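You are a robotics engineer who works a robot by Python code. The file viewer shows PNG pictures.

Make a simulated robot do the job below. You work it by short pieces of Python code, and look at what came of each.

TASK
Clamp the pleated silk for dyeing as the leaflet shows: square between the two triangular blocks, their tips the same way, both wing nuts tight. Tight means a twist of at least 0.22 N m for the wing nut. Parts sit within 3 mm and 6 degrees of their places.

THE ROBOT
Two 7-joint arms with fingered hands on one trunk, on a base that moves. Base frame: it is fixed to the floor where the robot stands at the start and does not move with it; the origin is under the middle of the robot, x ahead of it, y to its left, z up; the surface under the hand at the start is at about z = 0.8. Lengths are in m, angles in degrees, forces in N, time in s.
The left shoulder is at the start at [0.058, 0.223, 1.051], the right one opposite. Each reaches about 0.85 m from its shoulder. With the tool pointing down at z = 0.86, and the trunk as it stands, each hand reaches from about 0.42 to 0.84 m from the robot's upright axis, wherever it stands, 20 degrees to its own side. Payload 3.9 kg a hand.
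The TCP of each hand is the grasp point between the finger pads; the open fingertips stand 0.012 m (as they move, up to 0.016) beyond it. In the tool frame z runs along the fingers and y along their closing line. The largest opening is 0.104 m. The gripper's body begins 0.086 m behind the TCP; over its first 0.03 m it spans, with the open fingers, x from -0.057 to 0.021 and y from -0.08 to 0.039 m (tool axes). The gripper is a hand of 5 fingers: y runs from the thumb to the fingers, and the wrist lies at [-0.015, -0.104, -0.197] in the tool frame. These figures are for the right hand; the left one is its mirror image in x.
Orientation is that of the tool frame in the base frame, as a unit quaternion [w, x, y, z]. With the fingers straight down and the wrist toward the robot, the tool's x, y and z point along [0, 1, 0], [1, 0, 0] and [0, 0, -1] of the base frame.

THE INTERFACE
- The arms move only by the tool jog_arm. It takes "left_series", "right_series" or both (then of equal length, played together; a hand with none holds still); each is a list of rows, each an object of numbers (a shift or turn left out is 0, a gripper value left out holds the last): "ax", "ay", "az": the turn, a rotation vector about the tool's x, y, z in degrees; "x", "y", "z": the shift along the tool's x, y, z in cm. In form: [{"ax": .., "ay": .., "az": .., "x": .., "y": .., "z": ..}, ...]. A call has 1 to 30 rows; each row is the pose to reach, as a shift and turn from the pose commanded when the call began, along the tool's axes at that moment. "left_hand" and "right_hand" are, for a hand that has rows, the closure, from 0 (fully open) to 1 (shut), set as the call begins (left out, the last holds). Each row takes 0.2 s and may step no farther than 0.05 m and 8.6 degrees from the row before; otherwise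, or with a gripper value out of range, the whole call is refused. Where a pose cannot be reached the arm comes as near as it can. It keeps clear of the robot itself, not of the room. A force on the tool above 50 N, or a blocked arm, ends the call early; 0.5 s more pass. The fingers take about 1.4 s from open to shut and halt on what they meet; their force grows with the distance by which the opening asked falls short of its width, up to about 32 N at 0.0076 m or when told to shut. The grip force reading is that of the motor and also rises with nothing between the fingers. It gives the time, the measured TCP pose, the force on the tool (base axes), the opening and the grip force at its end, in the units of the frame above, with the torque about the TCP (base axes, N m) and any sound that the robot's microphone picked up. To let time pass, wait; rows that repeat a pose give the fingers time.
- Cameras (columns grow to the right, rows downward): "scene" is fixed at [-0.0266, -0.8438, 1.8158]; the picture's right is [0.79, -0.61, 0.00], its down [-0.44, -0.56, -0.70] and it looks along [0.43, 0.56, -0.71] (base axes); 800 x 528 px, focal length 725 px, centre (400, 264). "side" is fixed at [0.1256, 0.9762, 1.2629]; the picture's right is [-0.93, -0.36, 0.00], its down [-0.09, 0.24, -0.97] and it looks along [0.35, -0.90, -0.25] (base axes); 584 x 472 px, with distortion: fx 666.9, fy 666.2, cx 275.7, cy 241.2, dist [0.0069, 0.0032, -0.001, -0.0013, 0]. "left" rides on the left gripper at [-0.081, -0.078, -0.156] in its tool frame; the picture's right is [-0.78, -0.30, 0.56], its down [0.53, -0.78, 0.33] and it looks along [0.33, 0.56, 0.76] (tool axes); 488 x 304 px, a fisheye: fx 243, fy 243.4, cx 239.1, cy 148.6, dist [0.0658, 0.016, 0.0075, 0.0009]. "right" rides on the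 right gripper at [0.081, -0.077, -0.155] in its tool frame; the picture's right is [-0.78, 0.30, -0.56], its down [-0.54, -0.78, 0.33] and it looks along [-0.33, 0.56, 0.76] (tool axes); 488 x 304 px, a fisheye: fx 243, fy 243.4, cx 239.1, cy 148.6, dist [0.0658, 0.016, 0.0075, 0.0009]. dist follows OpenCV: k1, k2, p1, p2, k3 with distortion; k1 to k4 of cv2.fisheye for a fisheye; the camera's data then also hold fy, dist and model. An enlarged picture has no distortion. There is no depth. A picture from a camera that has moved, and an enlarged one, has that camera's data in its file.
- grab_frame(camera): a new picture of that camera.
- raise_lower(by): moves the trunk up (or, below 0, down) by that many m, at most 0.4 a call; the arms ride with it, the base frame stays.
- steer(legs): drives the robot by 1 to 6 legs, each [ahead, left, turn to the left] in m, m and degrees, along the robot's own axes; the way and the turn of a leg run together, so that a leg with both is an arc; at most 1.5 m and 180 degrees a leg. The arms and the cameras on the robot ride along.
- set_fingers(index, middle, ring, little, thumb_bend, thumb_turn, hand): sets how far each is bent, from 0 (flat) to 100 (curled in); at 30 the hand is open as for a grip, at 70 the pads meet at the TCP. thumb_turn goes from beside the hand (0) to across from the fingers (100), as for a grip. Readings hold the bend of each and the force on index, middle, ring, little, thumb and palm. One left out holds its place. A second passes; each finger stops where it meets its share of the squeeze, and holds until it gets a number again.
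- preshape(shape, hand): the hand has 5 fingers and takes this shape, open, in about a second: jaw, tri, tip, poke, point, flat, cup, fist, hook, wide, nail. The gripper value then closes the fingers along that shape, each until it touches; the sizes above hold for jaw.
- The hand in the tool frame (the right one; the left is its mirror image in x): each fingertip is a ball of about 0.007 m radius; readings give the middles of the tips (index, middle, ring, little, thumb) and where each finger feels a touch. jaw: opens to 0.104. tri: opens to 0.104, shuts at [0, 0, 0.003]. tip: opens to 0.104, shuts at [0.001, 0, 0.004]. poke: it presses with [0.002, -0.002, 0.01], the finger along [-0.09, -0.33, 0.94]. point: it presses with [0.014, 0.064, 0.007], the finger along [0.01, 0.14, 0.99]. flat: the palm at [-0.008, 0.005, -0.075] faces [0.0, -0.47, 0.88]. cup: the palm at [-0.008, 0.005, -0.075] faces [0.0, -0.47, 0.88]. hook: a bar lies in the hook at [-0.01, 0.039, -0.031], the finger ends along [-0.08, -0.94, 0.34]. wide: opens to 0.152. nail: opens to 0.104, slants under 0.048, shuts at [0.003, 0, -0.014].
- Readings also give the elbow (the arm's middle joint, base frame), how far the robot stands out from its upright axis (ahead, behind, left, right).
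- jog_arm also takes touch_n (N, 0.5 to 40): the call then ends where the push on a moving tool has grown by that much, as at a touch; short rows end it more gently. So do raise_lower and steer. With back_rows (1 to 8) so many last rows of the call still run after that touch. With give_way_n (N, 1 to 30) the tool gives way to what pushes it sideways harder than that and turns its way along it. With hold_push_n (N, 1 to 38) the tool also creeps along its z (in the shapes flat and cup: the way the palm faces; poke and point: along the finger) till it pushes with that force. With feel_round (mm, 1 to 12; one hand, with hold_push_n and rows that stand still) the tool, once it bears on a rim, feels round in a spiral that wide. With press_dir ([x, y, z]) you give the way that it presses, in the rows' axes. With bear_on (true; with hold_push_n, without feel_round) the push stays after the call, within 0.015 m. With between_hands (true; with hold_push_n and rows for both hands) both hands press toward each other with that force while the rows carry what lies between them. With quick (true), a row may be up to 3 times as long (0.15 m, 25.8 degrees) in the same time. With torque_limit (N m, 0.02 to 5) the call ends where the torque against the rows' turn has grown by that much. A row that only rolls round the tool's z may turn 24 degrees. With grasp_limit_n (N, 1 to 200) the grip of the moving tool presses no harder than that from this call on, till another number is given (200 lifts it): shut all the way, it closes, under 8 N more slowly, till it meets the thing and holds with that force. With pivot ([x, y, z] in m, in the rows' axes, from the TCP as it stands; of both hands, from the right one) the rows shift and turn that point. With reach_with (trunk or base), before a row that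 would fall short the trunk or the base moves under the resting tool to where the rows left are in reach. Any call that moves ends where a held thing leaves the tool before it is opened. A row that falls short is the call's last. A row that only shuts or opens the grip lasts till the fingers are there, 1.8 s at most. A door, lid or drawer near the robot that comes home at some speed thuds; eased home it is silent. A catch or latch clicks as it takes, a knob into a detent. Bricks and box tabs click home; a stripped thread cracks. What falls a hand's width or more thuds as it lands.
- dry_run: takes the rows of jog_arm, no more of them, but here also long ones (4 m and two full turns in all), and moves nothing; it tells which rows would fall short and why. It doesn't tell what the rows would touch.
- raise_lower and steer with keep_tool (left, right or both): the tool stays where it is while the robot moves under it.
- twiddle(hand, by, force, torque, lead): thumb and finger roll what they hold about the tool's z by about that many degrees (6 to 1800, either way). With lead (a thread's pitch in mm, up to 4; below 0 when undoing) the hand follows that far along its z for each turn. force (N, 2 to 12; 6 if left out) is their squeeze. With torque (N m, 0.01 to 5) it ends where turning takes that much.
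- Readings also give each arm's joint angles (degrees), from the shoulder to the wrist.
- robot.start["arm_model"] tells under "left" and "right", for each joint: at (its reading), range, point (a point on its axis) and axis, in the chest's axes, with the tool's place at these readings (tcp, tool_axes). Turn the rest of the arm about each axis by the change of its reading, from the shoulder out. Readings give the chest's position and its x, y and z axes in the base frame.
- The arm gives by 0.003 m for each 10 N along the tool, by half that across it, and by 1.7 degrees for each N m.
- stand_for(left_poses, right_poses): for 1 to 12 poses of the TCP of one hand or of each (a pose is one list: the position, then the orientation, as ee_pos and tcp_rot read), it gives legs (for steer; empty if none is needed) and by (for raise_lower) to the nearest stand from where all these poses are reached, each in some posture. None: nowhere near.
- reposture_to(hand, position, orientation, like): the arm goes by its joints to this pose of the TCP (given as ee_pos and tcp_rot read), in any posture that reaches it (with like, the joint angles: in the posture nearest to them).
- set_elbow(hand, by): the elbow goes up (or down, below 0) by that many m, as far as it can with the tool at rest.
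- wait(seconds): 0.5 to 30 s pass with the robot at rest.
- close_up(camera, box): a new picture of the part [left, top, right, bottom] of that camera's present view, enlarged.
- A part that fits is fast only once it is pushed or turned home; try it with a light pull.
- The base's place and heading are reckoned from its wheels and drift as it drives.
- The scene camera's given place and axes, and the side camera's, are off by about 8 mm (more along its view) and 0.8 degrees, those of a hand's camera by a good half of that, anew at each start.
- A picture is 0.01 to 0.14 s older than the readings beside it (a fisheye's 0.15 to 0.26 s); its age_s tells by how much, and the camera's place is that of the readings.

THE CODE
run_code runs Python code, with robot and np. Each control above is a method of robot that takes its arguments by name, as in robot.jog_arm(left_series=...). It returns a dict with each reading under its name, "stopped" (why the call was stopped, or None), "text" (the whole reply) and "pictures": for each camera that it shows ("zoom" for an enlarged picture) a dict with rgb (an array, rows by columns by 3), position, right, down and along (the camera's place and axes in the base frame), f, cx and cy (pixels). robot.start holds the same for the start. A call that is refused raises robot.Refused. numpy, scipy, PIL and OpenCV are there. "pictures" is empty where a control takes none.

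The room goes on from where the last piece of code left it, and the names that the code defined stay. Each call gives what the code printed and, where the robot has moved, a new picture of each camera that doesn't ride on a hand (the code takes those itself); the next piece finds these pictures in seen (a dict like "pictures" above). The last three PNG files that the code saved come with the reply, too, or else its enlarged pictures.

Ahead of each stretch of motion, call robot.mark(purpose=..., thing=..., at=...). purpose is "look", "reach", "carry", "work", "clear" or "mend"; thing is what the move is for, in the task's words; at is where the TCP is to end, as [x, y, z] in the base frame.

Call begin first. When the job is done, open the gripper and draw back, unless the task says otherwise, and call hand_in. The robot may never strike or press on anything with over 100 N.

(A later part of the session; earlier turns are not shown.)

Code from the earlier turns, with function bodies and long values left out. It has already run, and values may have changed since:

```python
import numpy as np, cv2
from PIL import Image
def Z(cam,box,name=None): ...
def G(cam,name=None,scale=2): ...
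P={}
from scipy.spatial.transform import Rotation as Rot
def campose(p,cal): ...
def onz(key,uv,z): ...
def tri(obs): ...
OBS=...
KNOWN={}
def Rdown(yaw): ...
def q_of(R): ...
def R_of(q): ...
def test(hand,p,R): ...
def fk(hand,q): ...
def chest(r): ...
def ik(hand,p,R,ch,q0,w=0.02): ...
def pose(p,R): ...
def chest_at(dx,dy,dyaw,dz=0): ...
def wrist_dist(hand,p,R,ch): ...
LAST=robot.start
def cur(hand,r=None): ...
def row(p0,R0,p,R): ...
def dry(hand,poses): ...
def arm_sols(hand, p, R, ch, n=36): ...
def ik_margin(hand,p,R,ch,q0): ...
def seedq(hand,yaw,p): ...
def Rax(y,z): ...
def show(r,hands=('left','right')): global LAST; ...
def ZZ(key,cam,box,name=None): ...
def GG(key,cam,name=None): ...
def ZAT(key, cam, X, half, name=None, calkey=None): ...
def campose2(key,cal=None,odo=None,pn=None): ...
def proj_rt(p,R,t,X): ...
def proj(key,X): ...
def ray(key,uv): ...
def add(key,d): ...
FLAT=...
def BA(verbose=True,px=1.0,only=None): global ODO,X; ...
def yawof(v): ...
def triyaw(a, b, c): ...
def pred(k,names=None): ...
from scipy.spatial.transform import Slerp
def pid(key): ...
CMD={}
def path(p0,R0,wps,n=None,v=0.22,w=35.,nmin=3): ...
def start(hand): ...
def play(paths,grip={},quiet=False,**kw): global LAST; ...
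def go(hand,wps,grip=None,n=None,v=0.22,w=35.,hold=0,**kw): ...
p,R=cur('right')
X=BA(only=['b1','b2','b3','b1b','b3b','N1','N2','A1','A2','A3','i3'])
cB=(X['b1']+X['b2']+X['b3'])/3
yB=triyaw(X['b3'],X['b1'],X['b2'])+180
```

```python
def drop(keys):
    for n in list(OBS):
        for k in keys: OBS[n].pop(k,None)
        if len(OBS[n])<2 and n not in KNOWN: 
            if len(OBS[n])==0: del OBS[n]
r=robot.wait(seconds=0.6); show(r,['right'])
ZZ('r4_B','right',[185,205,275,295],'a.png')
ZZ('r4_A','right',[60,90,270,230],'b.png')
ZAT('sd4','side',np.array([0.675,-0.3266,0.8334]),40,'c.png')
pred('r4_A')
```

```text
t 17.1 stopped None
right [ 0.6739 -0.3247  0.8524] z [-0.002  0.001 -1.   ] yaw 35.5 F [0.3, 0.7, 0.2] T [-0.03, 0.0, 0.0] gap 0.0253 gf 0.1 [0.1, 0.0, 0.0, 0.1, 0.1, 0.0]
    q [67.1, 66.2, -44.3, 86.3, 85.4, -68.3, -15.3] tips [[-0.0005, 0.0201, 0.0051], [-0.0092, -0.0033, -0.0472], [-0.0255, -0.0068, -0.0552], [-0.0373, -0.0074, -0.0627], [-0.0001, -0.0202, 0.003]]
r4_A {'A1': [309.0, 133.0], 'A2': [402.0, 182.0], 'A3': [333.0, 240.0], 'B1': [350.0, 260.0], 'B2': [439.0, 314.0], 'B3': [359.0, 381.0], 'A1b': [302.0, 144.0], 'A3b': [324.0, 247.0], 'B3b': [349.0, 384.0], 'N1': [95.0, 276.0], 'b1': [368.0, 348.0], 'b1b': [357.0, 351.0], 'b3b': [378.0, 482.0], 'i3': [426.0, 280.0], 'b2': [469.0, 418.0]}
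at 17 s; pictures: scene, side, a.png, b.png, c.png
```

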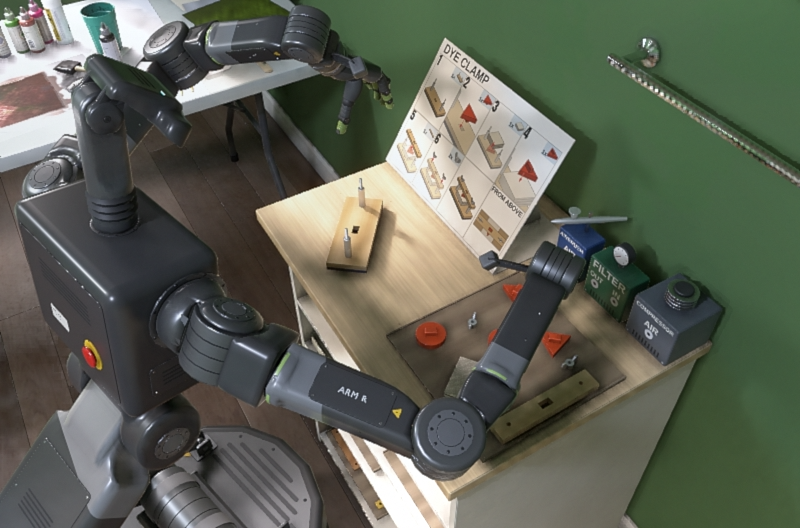

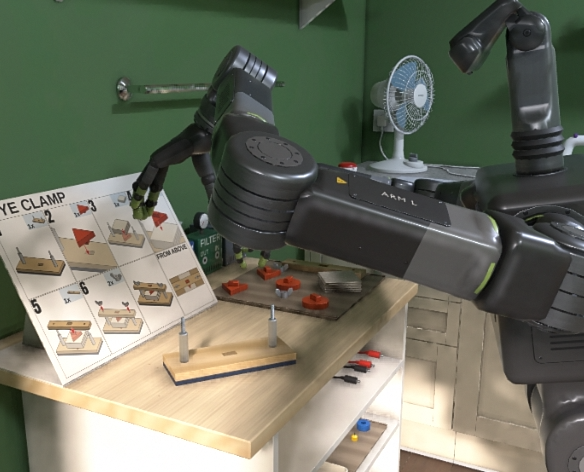

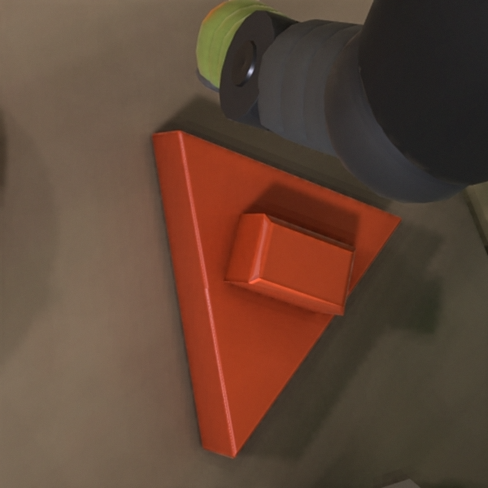

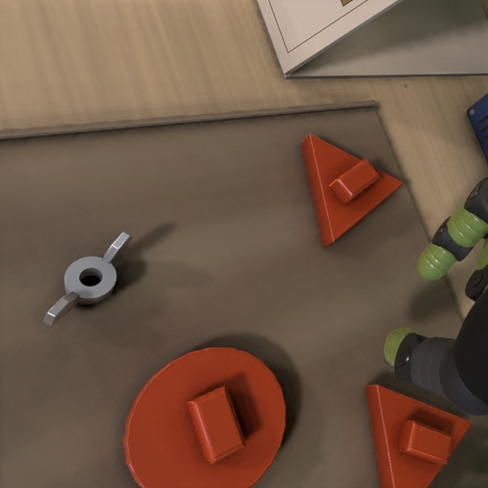

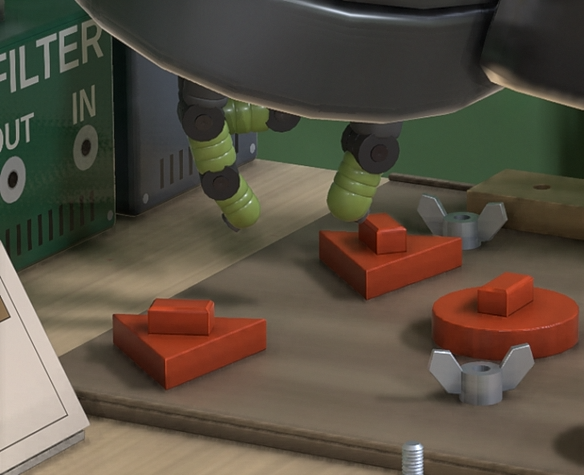

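```python
for n in ['i3','b1','b2','b3','b1b','b3b']:
    OBS.pop(n,None); KNOWN.pop(n,None); X.pop(n,None)
drop(['r3_A','r3_B','r3_tri'])
add('r4_A',{'A1':(310,134),'A2':(402,183),'A3':(333,242),'A1b':(302,145),'A3b':(324,248),'N1':(91,277),'b1':(377,384),'b2':(471,423),'i4':(433,263)})
add('r4_B',{'b1':(181,130),'b2':(402,218),'b3':(235,458),'b1b':(152,134),'b3b':(202,448)})
add('sc3_B',{'b2':(521,192),'b3':(388,336),'b3b':(383,368)})
add('sd4',{'b1':(366,271),'b1b':(366,299),'b2':(319,230),'b3':(462,238),'b3b':(462,267),'i4':(242,212)})
p,R=cur('right'); KNOWN['i4']=(p+R@np.array([0.0,0.020,0.005]),0.001)
X=BA(only=['b1','b2','b3','b1b','b3b','N1','N2','A1','A2','A3','i4','H1','H3','PL','PR'])
cB=(X['b1']+X['b2']+X['b3'])/3; yB=triyaw(X['b3'],X['b1'],X['b2'])+180; print(cB,yB,KNOWN['i4'])
```

```text
scene [ 1.1 -2.8 -8. ] [-0.22 -0.55  0.33] sd [2.6 2.4 3.3]
side [-2.5  1.5  1.7] [0.27 0.13 0.1 ] sd [3.1 2.4 3.8]
left [ 0.6  1.4 -1.9] [-0.19 -0.47  0.05] sd [1.4 1.4 1.3]
right [ -1.9  -1.2 -11.8] [-0.08 -0.08 -0.19] sd [1.  1.  1.2]
odo [-1.8538 -3.8063] -0.11507671726909931 cost 93.37330059135851 305
left [ 0.4827 -0.0612  1.2074] [0.1 0.2 0.3] [ 0.09 -0.01  0.08]
left [0.546  0.0059 1.2098] [-0.2 -0.2 -0.3] [-0.04 -0.01 -0.05]
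right [ 0.3247 -0.2616  1.1867] [-0.2 -0.2 -0. ] [ 0.05 -0.03 -0.03]
right [ 0.4157 -0.2148  1.1852] [ 0.6  0.5 -0.3] [ 0.02  0.01 -0.02]
right [ 0.5522 -0.3027  1.085 ] [-0.  -0.3  0.5] [-0.08 -0.   -0.02]
right [ 0.5664 -0.3043  1.0077] [-0.4 -0.1 -0. ] [-0.01 -0.01  0.07]
A1 [ 0.683  -0.2287  0.8168] sd [0.9 0.9 1. ] {'sd_mat': 1.9}
A2 [ 0.7222 -0.2685  0.8164] sd [0.9 0.9 1. ] {'r_mat': 1.6}
A3 [ 0.6679 -0.2824  0.8168] sd [0.9 0.9 1. ] {'sc_tri': 2.0}
N1 [ 0.5767 -0.2603  0.8162] sd [0.9 0.9 1.1] {'r1_mat': 1.9}
N2 [ 0.6466 -0.4304  0.8163] sd [1.  1.1 1.1] {}
H1 [0.5635 0.0702 0.8187] sd [1.  1.2 1.2] {}
H3 [0.5378 0.0636 0.8187] sd [1.  1.2 1.2] {}
PL [0.6047 0.1186 0.8907] sd [1.1 1.3 1.2] {'l_base': 2.4, 'l1_base': 1.8}
PR [0.4966 0.0151 0.8907] sd [1.  1.1 1.1] {'l1_base': 5.4}
b1 [ 0.6556 -0.3492  0.8168] sd [0.9 1.  1.1] {}
b2 [ 0.6919 -0.3918  0.8167] sd [1.  1.  1.1] {'r4_A': 1.6}
i4 [ 0.6903 -0.3126  0.8468] sd [0.8 0.8 0.9] {'r4_A': 2.0, 'sd4': 1.6}
b3 [ 0.6366 -0.4024  0.8168] sd [1.  1.1 1.1] {}
b1b [ 0.6552 -0.3491  0.8057] sd [0.9 1.  1.1] {}
b3b [ 0.6367 -0.4026  0.8048] sd [1.  1.1 1.1] {}
[ 0.6614 -0.3811  0.8167] 40.51867863692249 (array([ 0.6902, -0.3131,  0.8474]), 0.001)
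at 17 s; pictures: none, as the robot has not moved
```

```python
def zat(key,uv,xy):
    t,d=ray(key,uv); s=((np.array(xy[:2])-t[:2])@d[:2])/(d[:2]@d[:2]); return t+s*d
b=onz('r4_B',(224,281),0.8167); b2=onz('r4_B',(243,213),0.8167); print(b,b2,np.linalg.norm(b-b2))
print(zat('r4_B',(250,283),b),zat('r4_B',(267,215),b2))
Rb=Rdown(yB)
for zz in (0.8255,0.8267,0.828):
    print(zz,[((Rb.T@(onz('r4_B',uv,zz)-cB))[:2]*1000).round(1) for uv in [(259,277),(273,222),(353,251),(343,306),(250,283),(267,215),(344,316)]])
print((Rb.T@(b-cB))*1000,(Rb.T@(b2-cB))*1000)
print([np.linalg.norm(X[a]-X[c]) for a,c in [('b1','b2'),('b2','b3'),('b3','b1'),('A1','A2'),('A2','A3'),('A3','A1'),('H1','H2'),('H2','H3'),('H3','H4'),('H4','H1'),('K1','K2'),('K2','K3'),('PL','PR'),('D1','D2')]])
```

```text
[ 0.6498 -0.377   0.8167] [ 0.6595 -0.3693  0.8167] 0.012379335799929664
[ 0.6498 -0.3769  0.8259] [ 0.6593 -0.3696  0.8253]
0.8255 [array([ 8.8, -4.6]), array([8.5, 5.1]), array([-10.7,   5.3]), array([-10.8,  -4.5]), array([10.4, -6. ]), array([10.2,  5.9]), array([-11.5,  -6.1])]
0.8267 [array([ 9.6, -4.7]), array([9.3, 4.9]), array([-9.9,  5.1]), array([-10. ,  -4.7]), array([11.2, -6.1]), array([10.9,  5.7]), array([-10.6,  -6.2])]
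0.828 [array([10.4, -4.9]), array([10.1,  4.7]), array([-8.9,  4.8]), array([-9. , -4.8]), array([12. , -6.3]), array([11.7,  5.5]), array([-9.7, -6.4])]
[10.6811 -6.0738  0.0452] [10.1567  6.2944  0.0452]
[np.float64(0.05598484040843319), np.float64(0.056273320734031934), np.float64(0.05646369571001279), np.float64(0.05582660578215058), np.float64(0.05607515848211058), np.float64(0.05580460806507598), np.float64(0.013127115261640843), np.float64(0.023022811971084543), np.float64(0.013293989942824321), np.float64(0.023250893631271856), np.float64(0.013055149303056799), np.float64(0.02303444691092325), np.float64(0.14962827692289973), np.float64(0.14990276369123887)]
at 17 s; pictures: none, as the robot has not moved
```

```python
robot.mark(purpose='reach',thing='lower triangular block',at=[float(cB[0]),float(cB[1]),0.829])
CMD['right']=None
r=go('right',[(np.r_[cB[:2],0.843],Rdown(yB))],grip=0.79,n=5,hold=2)
def tool2w(hand,v,r=None):
    p,R=cur(hand,r); return p+R@np.array(v)
def overlay(key,pts,name,col=(0,255,255),polys=[],scale=1):
    im=P[key]['rgb'].copy()
    if scale!=1: im=cv2.resize(im,None,fx=scale,fy=scale,interpolation=cv2.INTER_CUBIC)
    for x in pts:
        u=(proj(key,x)[0]+0.5)*scale-0.5; cv2.drawMarker(im,(int(round(u[0])),int(round(u[1]))),col,cv2.MARKER_CROSS,9,1)
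    for pl in polys:
        u=(proj(key,np.array(pl))+0.5)*scale-0.5; cv2.polylines(im,[np.round(u*16).astype(np.int32)],True,col,1,cv2.LINE_AA,4)
    Image.fromarray(im).save(name)
ZAT('r5','right',cB+[0,0,0.012],45); ZAT('sd5','side',cB+[0,0,0.02],30)
tp=r['right_fingertips']; pts=[X['b1'],X['b2'],X['b3'],tool2w('right',tp[0]),tool2w('right',tp[4]),X['N2']]
overlay('r5',pts,'a.png'); overlay('sd5',pts,'b.png')
```

```text
right rows 7 err mm [ 2.1 -2.4 -1.7] deg [0.1 0.2 0. ]
t 18.6 stopped None
right [ 0.6635 -0.3835  0.8413] z [-0.004  0.002 -1.   ] yaw 40.6 F [-0.4, 0.5, 0.4] T [-0.03, 0.02, 0.0] gap 0.0221 gf 0.1 [0.0, 0.0, 0.0, 0.0, 0.1, 0.0]
    q [63.3, 70.2, -41.3, 79.3, 94.7, -69.2, -31.8] tips [[0.0, 0.0186, 0.0043], [-0.0094, -0.0035, -0.0469], [-0.0255, -0.0068, -0.0552], [-0.0354, -0.0075, -0.0619], [0.0002, -0.0188, 0.003]]
["right joints allow a turn about the tool's z of: [200.0, -70.0]"]
at 19 s; pictures: scene, side, a.png, b.png
```

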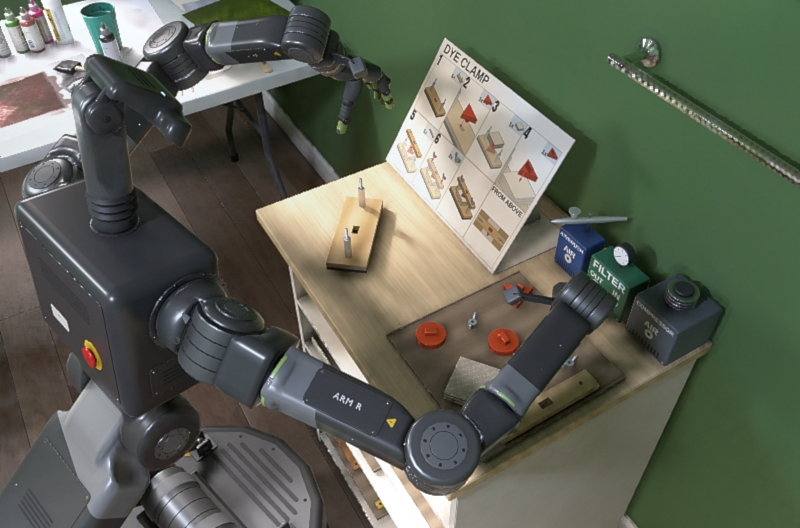

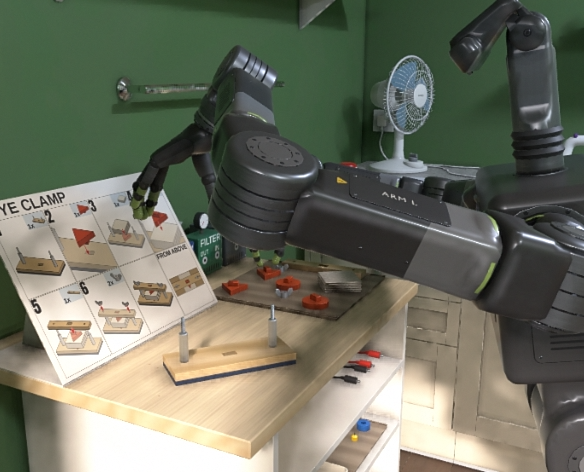

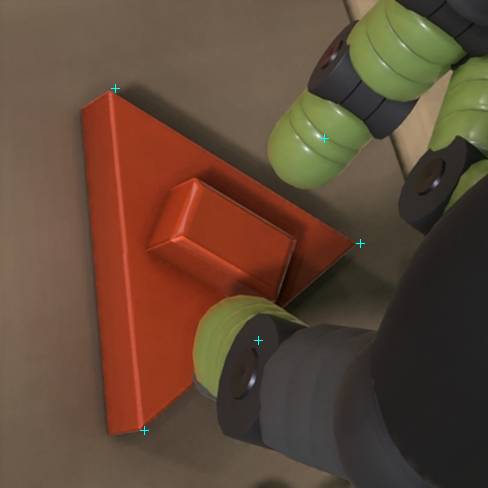

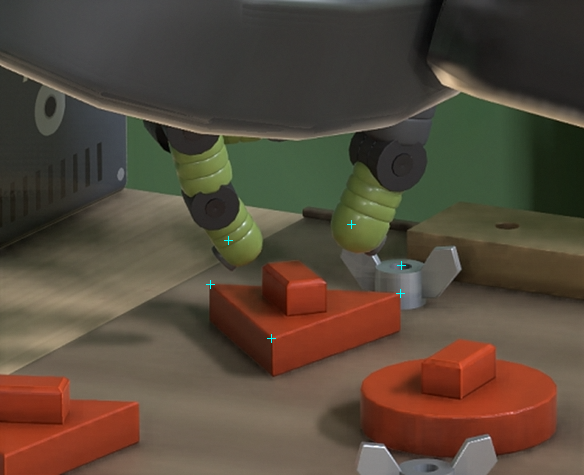

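```python
p,R=cur('right')
ti=tri({'r5':(305,153),'sd5':(241,243)}); print('index tool',R.T@(ti-p)*1000,'rel peg',Rb.T@(ti-cB)*1000,proj('r5',ti),proj('sd5',ti))
tt=tri({'r5':(240,345),'sd5':(360,227)}); print('thumb tool',R.T@(tt-p)*1000,'rel peg',Rb.T@(tt-cB)*1000,proj('r5',tt),proj('sd5',tt))
for k,u,rad in [('r5',ti,36),('sd5',ti,22),('sd5',tt,28),('r5',tt,48)]:
    Rr,t=campose2(k); print(k,rad*((u-t)@Rr[:,2])/P[k]['f']*1000)
print([ (Rb.T@(onz('r5',uv,0.8167)-X[n])*1000).round(1) for n,uv in [('b1',(112,91)),('b2',(356,244)),('b3',(141,429))]])
print('tcp rel peg',Rb.T@(p-cB)*1000)
```

```text
index tool [ 1.8179 15.012   5.1887] rel peg [ -1.3364  15.1006 -19.3477] [[306.8017 151.9304]] [[241.9603 243.7715]]
thumb tool [  2.4837 -20.7025   3.6354] rel peg [ -0.7032 -20.6118 -20.9631] [[240.1193 344.9194]] [[360.0635 227.0388]]
r5 6.067602836215402
sd5 6.298856384387003
sd5 8.07369139375336
r5 7.278337598711903
[array([ 0.3, -0.7,  0.1]), array([ 0.7, -0.7, -0. ]), array([ 0.4, -0.1,  0.1])]
tcp rel peg [ -3.1845   0.0987 -24.5548]
at 19 s; pictures: none, as the robot has not moved
```

```python
def rel(hand,rows,grip=None,**kw):
    """rows in tool frame: list of (x,y,z mm[,ax,ay,az])"""
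    p0,R0=start(hand); pl=[]
    for v in rows:
        v=list(v)+[0]*(6-len(v)); pl.append((p0+R0@np.array(v[:3])/1000,R0@Rot.from_rotvec(np.radians(v[3:])).as_matrix()))
    return play({hand:pl},{} if grip is None else {hand:grip},**kw)
r=rel('right',[(1,1.5,4),(1,1.5,9),(1,1.5,12),(1,1.5,13.5),(1,1.5,13.5),(1,1.5,13.5)])
ZAT('r6','right',cB+[0,0,0.008],45,'a.png'); ZAT('sd6','side',cB+[0,0,0.012],30,'b.png')
```

```text
right rows 6 err mm [ 0.4 -2.3 -0.4] deg [ 0.2  0.1 -0.1]
t 19.9 stopped None
right [ 0.6622 -0.3817  0.8291] z [-0.001  0.003 -1.   ] yaw 40.5 F [0.0, -0.3, 3.6] T [-0.09, 0.05, 0.04] gap 0.0225 gf 0.1 [0.0, 0.1, 0.0, 0.0, 3.6, 0.0]
    q [63.3, 70.6, -44.2, 79.5, 95.5, -66.5, -32.2] tips [[0.0, 0.0186, 0.0043], [-0.0094, -0.0035, -0.0469], [-0.0255, -0.0068, -0.0552], [-0.0354, -0.0075, -0.0619], [-0.0009, -0.0194, 0.0032]]
["right joints allow a turn about the tool's z of: [200.0, -70.0]"]
at 20 s; pictures: scene, side, a.png, b.png
```

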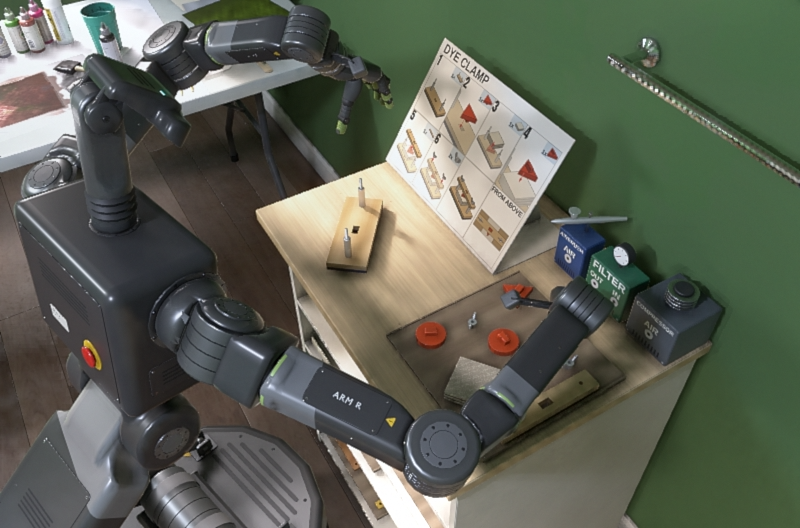

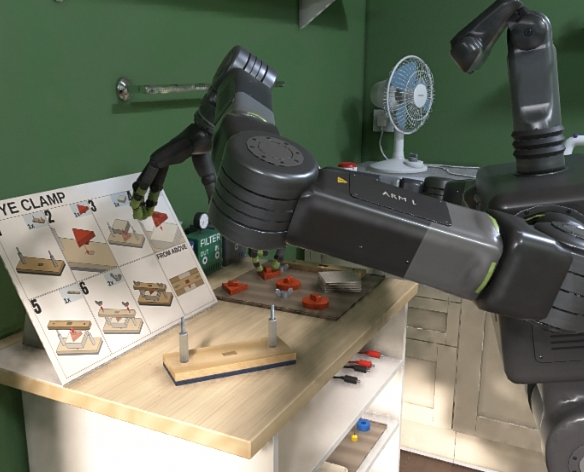

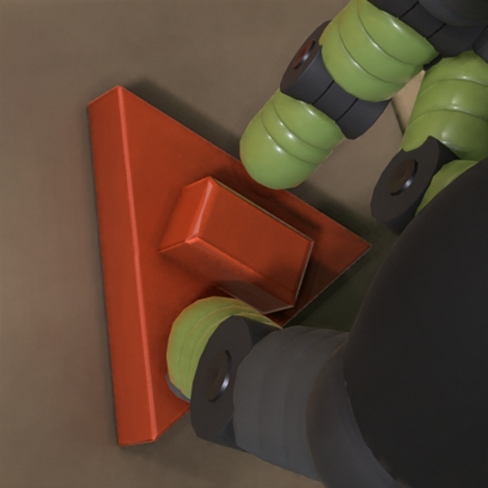

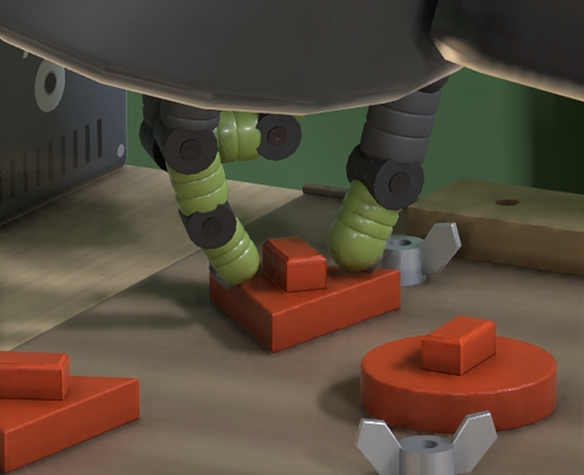

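```python
r=rel('right',[(0,0,-0.5)]*5,grip=1.0,grasp_limit_n=10)
ZAT('r7','right',cB+[0,0,0.008],45,'a.png'); ZAT('sd7','side',cB+[0,0,0.012],30,'b.png')
```

```text
right rows 5 err mm [ 1.1 -1.   0.7] deg [ 0.2  0.1 -0.1]
t 21.7 stopped None
right [ 0.6629 -0.3804  0.8307] z [-0.001  0.003 -1.   ] yaw 40.5 F [-0.8, -0.2, 2.4] T [-0.01, 0.03, -0.02] gap 0.0105 gf 10.0 [8.5, 0.0, 0.0, 0.0, 10.3, 0.0]
    q [63.4, 70.5, -44.2, 79.5, 95.5, -66.5, -32.1] tips [[0.0013, 0.0107, 0.0028], [-0.0095, -0.0034, -0.0531], [-0.0246, -0.0065, -0.0613], [-0.0358, -0.0063, -0.0675], [-0.0001, -0.0106, 0.0031]]
["right joints allow a turn about the tool's z of: [200.0, -70.0]"]
at 22 s; pictures: scene, side, a.png, b.png
```

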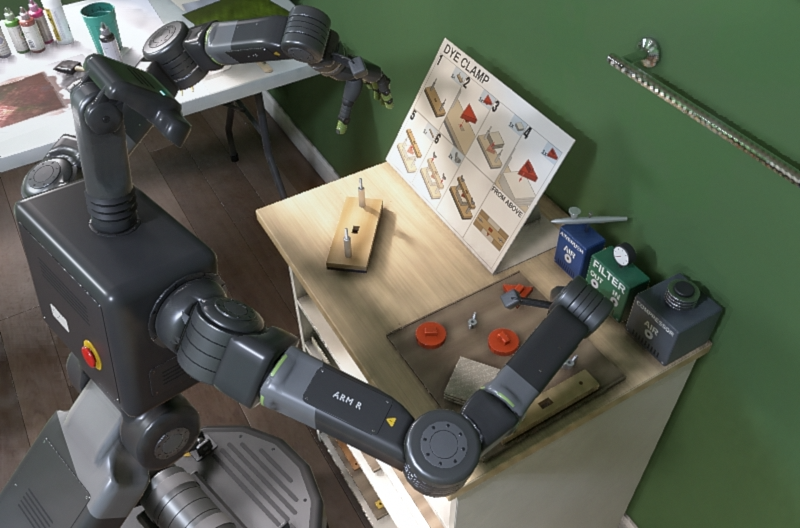

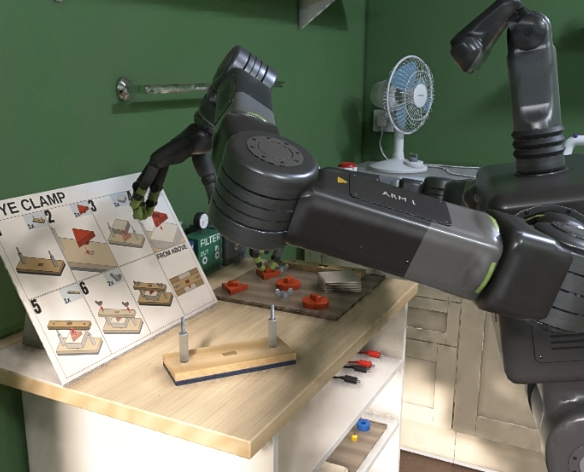

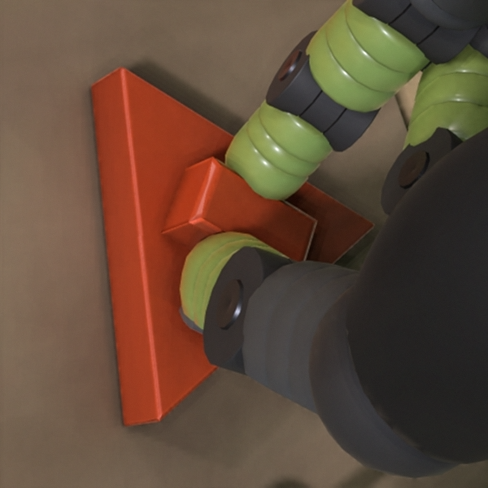

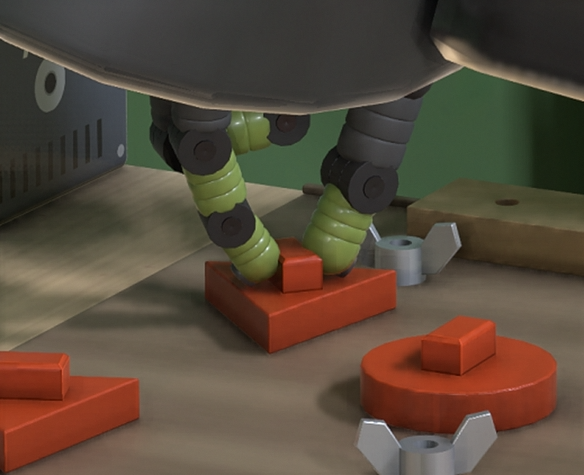

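```python
def handover(hp,phi,pitch):
    a=np.radians(phi); zr=np.array([np.cos(a),np.sin(a),0]); f=np.array([np.sin(a),-np.cos(a),0])
    yv=f*np.cos(np.radians(pitch))-np.array([0,0,1])*np.sin(np.radians(pitch))
    return Rax(yv,zr),Rax(yv,-zr),zr
cH=(X['H1']+X['H2']+X['H3']+X['H4'])/4; yBase=yawof(X['PL']-X['PR']); print(cH,yBase,yawof(X['C1']-X['C4']),yawof(X['C2']-X['C3']))
def trackik(hand,pl,q0,ch):
    out=[]; q=np.array(q0,float)
    for p,R in pl:
        q,e1,e2=ik(hand,p,R,ch,q,w=0.05); out.append((q,e1,e2))
    return out
hp=np.array([0.59,-0.05,1.02])
for pitch in (-20,10,40):
    Rr,Rl,zr=handover(hp,98,pitch)
    p0,R0=cur('right')
    print('pitch',pitch,np.degrees(Rot.from_matrix(R0.T@Rr).magnitude()),np.degrees(Rot.from_matrix(Rdown(yBase-90).T@Rl).magnitude()))
    print(dry('right',[(p0+[0,0,0.06],R0),(hp-zr*0.05,Rr)]).split('\n')[0])
    print(dry('left',[(hp+zr*0.10,Rl),(hp+zr*0.03,Rl),(hp+zr*0.10,Rl),(cH+[0,0,0.12],Rdown(yBase-90)),(cH+[0,0,0.015],Rdown(yBase-90))]).split('\n')[0])
    pl=path(*cur('left'),[(hp+zr*0.10,Rl)],n=16)+path(hp+zr*0.10,Rl,[(cH+[0,0,0.12],Rdown(yBase-90)),(cH+[0,0,0.015],Rdown(yBase-90))],n=20)
    o=trackik('left',pl,LAST['left_joint angles'],chest(LAST))
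    for q,e1,e2 in o[3::4]: print('   ',q.round(0),round(e1,1),round(e2,1))
```

```text
[0.5506 0.0669 0.8187] 43.74694568663344 43.82750330441632 43.90971490889334
pitch -20 90.51429312503018 94.97494619416075
every row is in reach
every row is in reach
    [ 108.   27.  -69.  100. -112.   83. -106.] 0.0 0.0
    [  92.   38.  -61.  112. -118.   60.  -97.] 0.0 0.0
    [  70.   41.  -53.  117. -131.   32.  -90.] 0.0 0.0
    [  54.   36.  -47.  114. -138.   11.  -89.] 0.0 0.0
    [  85.   48.  -77.  113. -122.    6.  -96.] 0.0 0.1
    [ 137.   38. -132.  110. -126.  -11.  -82.] 0.0 0.0
    [ 151.   21. -145.  107. -160.  -15.  -51.] 0.0 0.1
    [ 150.   17. -145.  111. -162.   -4.  -64.] 5.6 12.1
    [ 125.   23. -126.  106.  -95.   27. -146.] 0.0 0.0
pitch 10 97.38338194357308 106.42747113524237
every row is in reach
every row is in reach
    [ 109.   25.  -69.   96. -108.   87. -103.] 0.0 0.0
    [  95.   34.  -61.  107. -109.   70.  -90.] 0.0 0.0
    [  78.   40.  -54.  115. -118.   49.  -75.] 0.0 0.0
    [  61.   37.  -47.  118. -131.   35.  -64.] 0.0 0.0
    [  74.   42.  -55.  114. -107.   36.  -93.] 0.0 0.0
    [  84.   40.  -58.  108.  -93.   50. -124.] 0.0 0.0
    [  93.   35.  -64.  104.  -93.   64. -145.] 0.0 0.0
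    [  98.   29.  -72.  105. -101.   72. -158.] 0.0 0.0
    [  88.   31.  -79.  106. -112.   63. -157.] 0.0 0.0
pitch 40 110.31679772725745 122.48513823097595
every row is in reach
every row is in reach
    [ 110.   22.  -69.   91. -105.   92. -101.] 0.0 0.0
    [  99.   30.  -61.   98. -101.   81.  -83.] 0.0 0.0
    [  85.   36.  -55.  108. -102.   64.  -65.] 0.0 0.0
    [  72.   38.  -51.  115. -110.   51.  -48.] 0.0 0.0
    [ 78.  38. -52. 110. -98.  55. -77.] 0.0 0.0
    [  84.   35.  -54.  103.  -92.   65. -108.] 0.0 0.0
    [  90.   32.  -59.  101.  -93.   73. -135.] 0.0 0.0
    [  94.   28.  -66.  103. -101.   76. -155.] 0.0 0.0
    [  86.   30.  -72.  107. -111.   69. -159.] 0.0 0.0
at 22 s; pictures: scene, side
```

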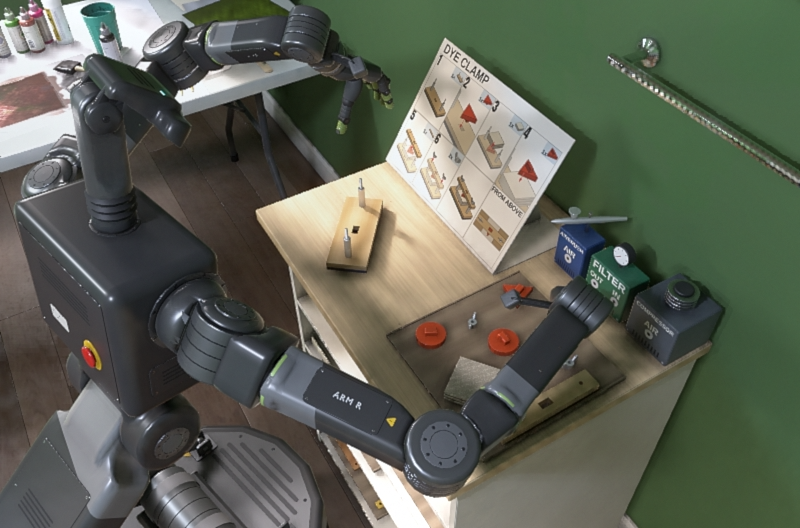

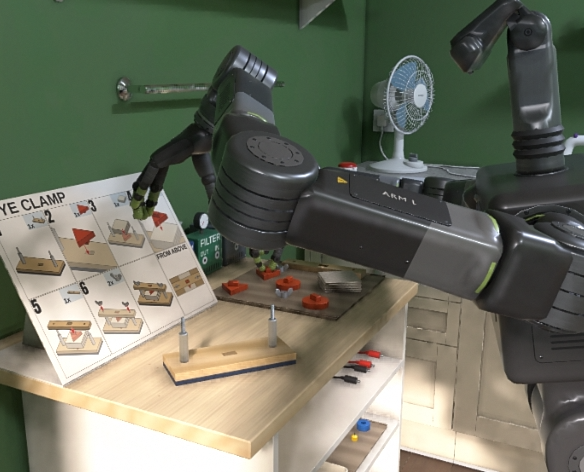

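```python
Rr,Rl,zr=handover(hp,98,10)
robot.mark(purpose='carry',thing='lower triangular block',at=[float(v) for v in hp])
r=robot.preshape(shape='tri',hand='left'); show(r,['left'])
p0,R0=start('right')
sl=Slerp([0,1],Rot.from_matrix([R0,Rr]))
plr=path(p0,R0,[(p0+[-0.003,0.005,0.035],R0),(np.array([0.63,-0.27,0.95]),sl(0.4).as_matrix()),(hp-zr*0.0255,Rr)],n=24)
pll=path(*start('left'),[(hp+zr*0.075-Rl[:,1]*0.008,Rl)],n=24)
r=play({'right':plr+[plr[-1]]*2,'left':pll},{'left':0.35})
GG('l8','left','a.png'); GG('r8','right','b.png')
```

```text
t 22.6 stopped None
left [0.611  0.0969 1.0536] z [-0.002  0.001 -1.   ] yaw 7.7 F [0.3, 0.2, 0.0] T [0.0, 0.03, 0.02] gap 0.1022 gf 0.1 [0.0, 0.0, 0.1, 0.1, 0.0, 0.0]
    q [116.4, 17.6, -75.6, 87.8, -109.7, 96.9, -113.5] tips [[-0.0081, 0.0575, 0.0028], [0.0091, 0.0586, 0.0043], [0.025, -0.0078, -0.0512], [0.0356, -0.0093, -0.0545], [0.0002, -0.0594, 0.0018]]
right rows 26 err mm [ 1.7 -2.5  0.1] deg [ 0.2 -0.  -0.1]
left rows 26 err mm [ 0.5 -1.1  1.9] deg [ 0.2  0.1 -0.2]
t 28.8 stopped None
right [ 0.5952 -0.0778  1.0201] z [-0.137  0.991  0.003] yaw 7.9 F [-0.2, 0.0, -0.2] T [0.02, 0.0, 0.04] gap 0.0092 gf 10.2 [8.3, 0.0, 0.0, 0.0, 8.1, 0.1]
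    q [56.7, 67.2, -43.3, 113.8, 119.2, -22.6, 57.7] tips [[0.0013, 0.0107, 0.0028], [-0.0076, -0.0015, -0.0577], [-0.0244, -0.0051, -0.0658], [-0.0374, -0.0062, -0.0702], [0.0011, -0.0111, 0.0035]]
left [0.5723 0.0221 1.0233] z [ 0.135 -0.991 -0.003] yaw 7.8 F [-0.7, -0.8, -0.2] T [-0.01, 0.03, -0.02] gap 0.0684 gf 0.0 [0.0, 0.0, 0.0, 0.0, 0.0, 0.0]
    q [62.0, 34.1, -49.3, 119.2, -136.7, 37.2, -59.4] tips [[-0.008, 0.0399, 0.0045], [0.0095, 0.0418, 0.0039], [0.0248, -0.0063, -0.0553], [0.0362, -0.0082, -0.0623], [-0.0001, -0.0402, 0.0029]]
["left joints allow a turn about the tool's z of: [170.0, -360.0]", "right joints allow a turn about the tool's z of: [150.0, -200.0]"]
at 29 s; pictures: scene, side, a.png, b.png
```

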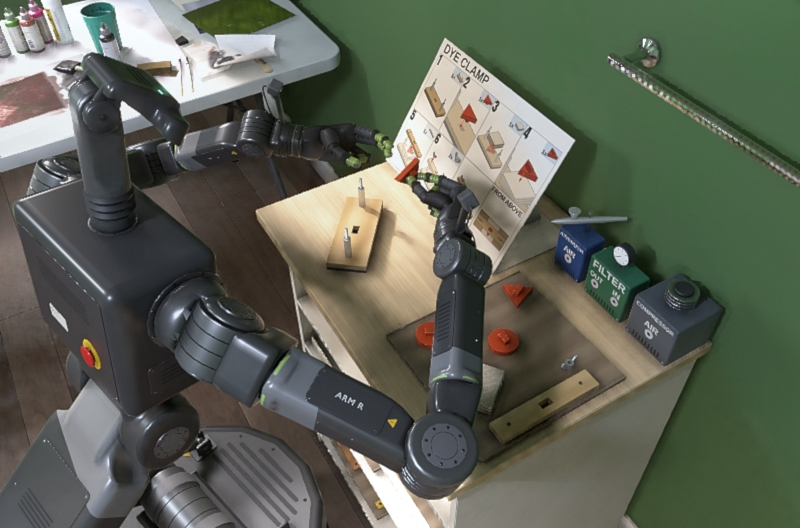

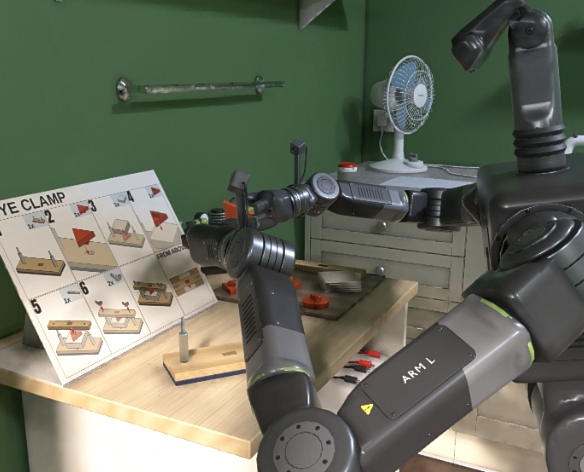

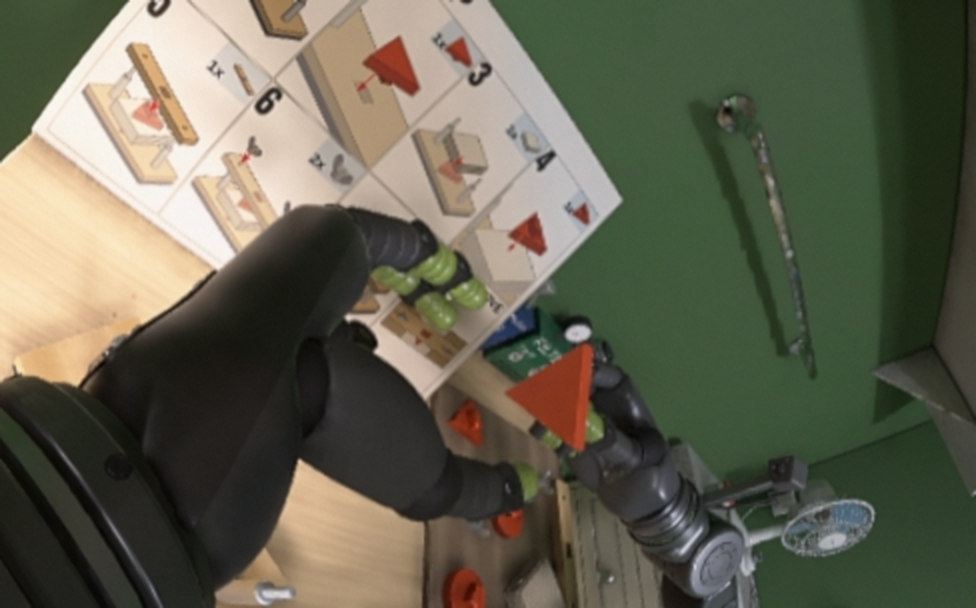

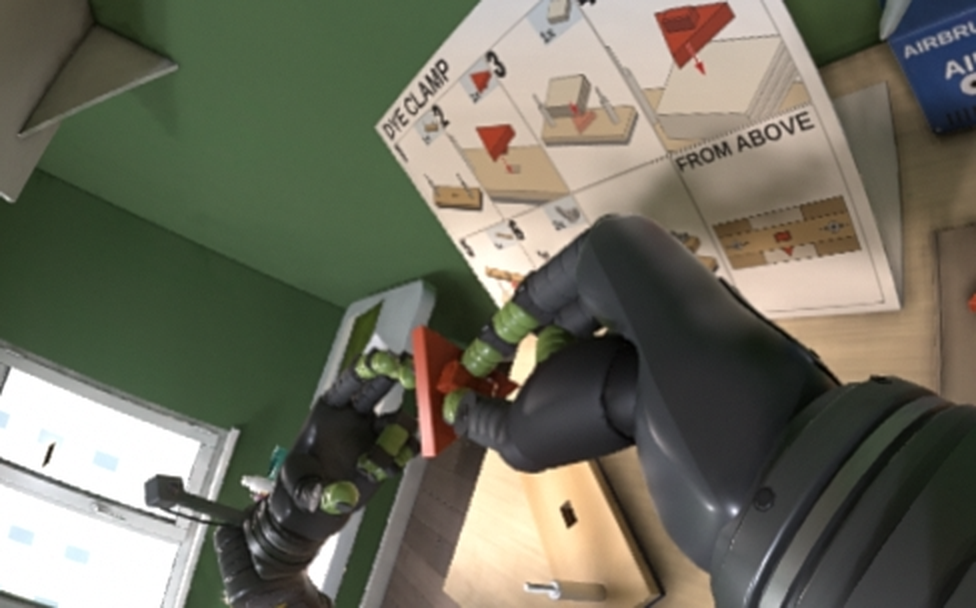

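```python
ZAT('l8_t','left',hp,42,'a.png'); ZAT('r8_t','right',hp,45,'b.png'); ZAT('sc8_t','scene',hp+zr*0.03,45,'c.png')
def tri_model(c,R,side=0.056,th=0.012):
    """c: centroid of the peg-side face; R: x along peg, y away from the tip, z from peg side to flat side"""
    h=side/np.sqrt(3); L=np.array([[0,-h,0],[side/2,h/2,0],[-side/2,h/2,0]])
    V=np.vstack([L,L+[0,0,th]]); return c+V@R.T
p,R=cur('right'); V=tri_model(p+R@[0.001,0,0.0135],R)
for k in ['l8_t','r8_t','sc8_t']: print(k,proj(k,V).round(0).tolist())
```

```text
l8_t [[341.0, 389.0], [356.0, 99.0], [132.0, 229.0], [316.0, 384.0], [333.0, 84.0], [104.0, 219.0]]
r8_t [[224.0, 391.0], [191.0, 45.0], [437.0, 202.0], [188.0, 396.0], [159.0, 64.0], [398.0, 214.0]]
sc8_t [[439.0, 362.0], [562.0, 230.0], [538.0, 389.0], [410.0, 344.0], [533.0, 213.0], [510.0, 372.0]]
at 29 s; pictures: a.png, b.png, c.png
```

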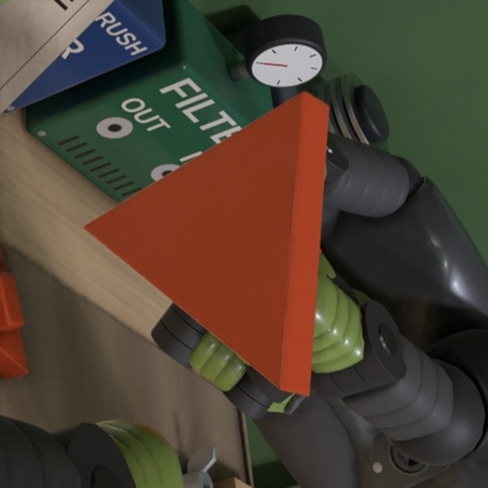

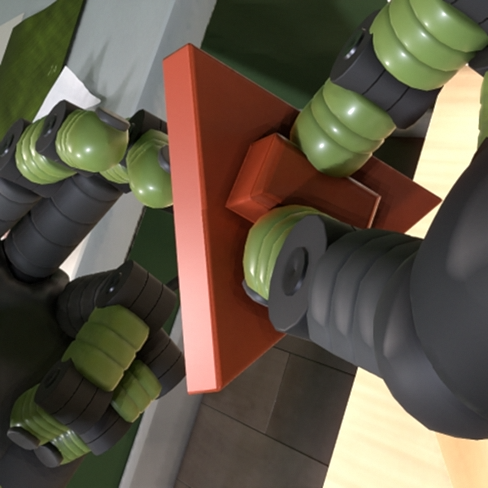

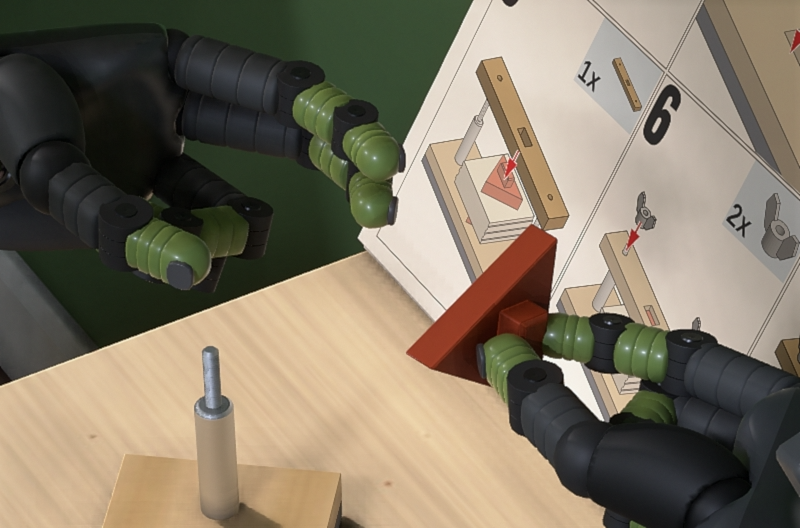

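```python
add('l8_t',{'t0':(309,396),'t1':(329,107),'t3':(279,390),'t4':(303,91),'t5':(84,227)})
add('r8_t',{'t0':(220,391),'t1':(190,43),'t2':(442,200),'t3':(187,394),'t4':(163,60)})
add('sc8_t',{'t0':(434,369),'t1':(558,239),'t3':(406,353),'t4':(531,224)})
del OBS['t2'],OBS['t5']
ZZ('r8_base','right',[210,215,340,304],'a.png'); pred('r8_base')
ZZ('l8_mat','left',[205,185,305,304],'b.png'); pred('l8_mat')
ZZ('l8_base','left',[0,150,160,304],'c.png'); pred('l8_base')
```

```text
r8_base {'C1': [244.0, 20.0], 'C2': [167.0, 109.0], 'C4': [431.0, 395.0], 'C4b': [462.0, 398.0], 'H1': [264.0, 187.0], 'H2': [248.0, 203.0], 'H3': [265.0, 245.0], 'H4': [282.0, 229.0], 'PL': [115.0, 64.0], 'PR': [197.0, 359.0]}
l8_mat {'A1': [140.0, 93.0], 'A2': [173.0, 53.0], 'A3': [192.0, 137.0], 'B1': [202.0, 136.0], 'B2': [233.0, 105.0], 'B3': [247.0, 186.0], 'A1b': [126.0, 98.0], 'A3b': [178.0, 141.0], 'B3b': [234.0, 190.0], 'N1': [182.0, 287.0], 'N2': [305.0, 209.0], 'S1': [264.0, 440.0], 'S2': [313.0, 366.0], 'D1': [369.0, 480.0], 'D2': [338.0, 242.0], 'E3': [345.0, 217.0], 'E4': [323.0, 204.0], 'K1': [351.0, 368.0], 'K2': [359.0, 371.0], 'K3': [354.0, 335.0], 'K4': [346.0, 332.0], 'b1': [248.0, 176.0], 'b2': [272.0, 138.0], 'i4': [251.0, 102.0], 'b3': [290.0, 217.0], 'b1b': [235.0, 180.0], 'b3b': [276.0, 220.0]}
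l8_base {'C1': [292.0, 58.0], 'C2': [108.0, 106.0], 'C3': [319.0, 461.0], 'C4': [442.0, 325.0], 'C3b': [300.0, 459.0], 'C4b': [424.0, 327.0], 'H1': [305.0, 209.0], 'H2': [279.0, 224.0], 'H3': [300.0, 260.0], 'H4': [325.0, 243.0], 'PL': [296.0, 72.0], 'PR': [444.0, 335.0]}
at 29 s; pictures: a.png, b.png, c.png
```

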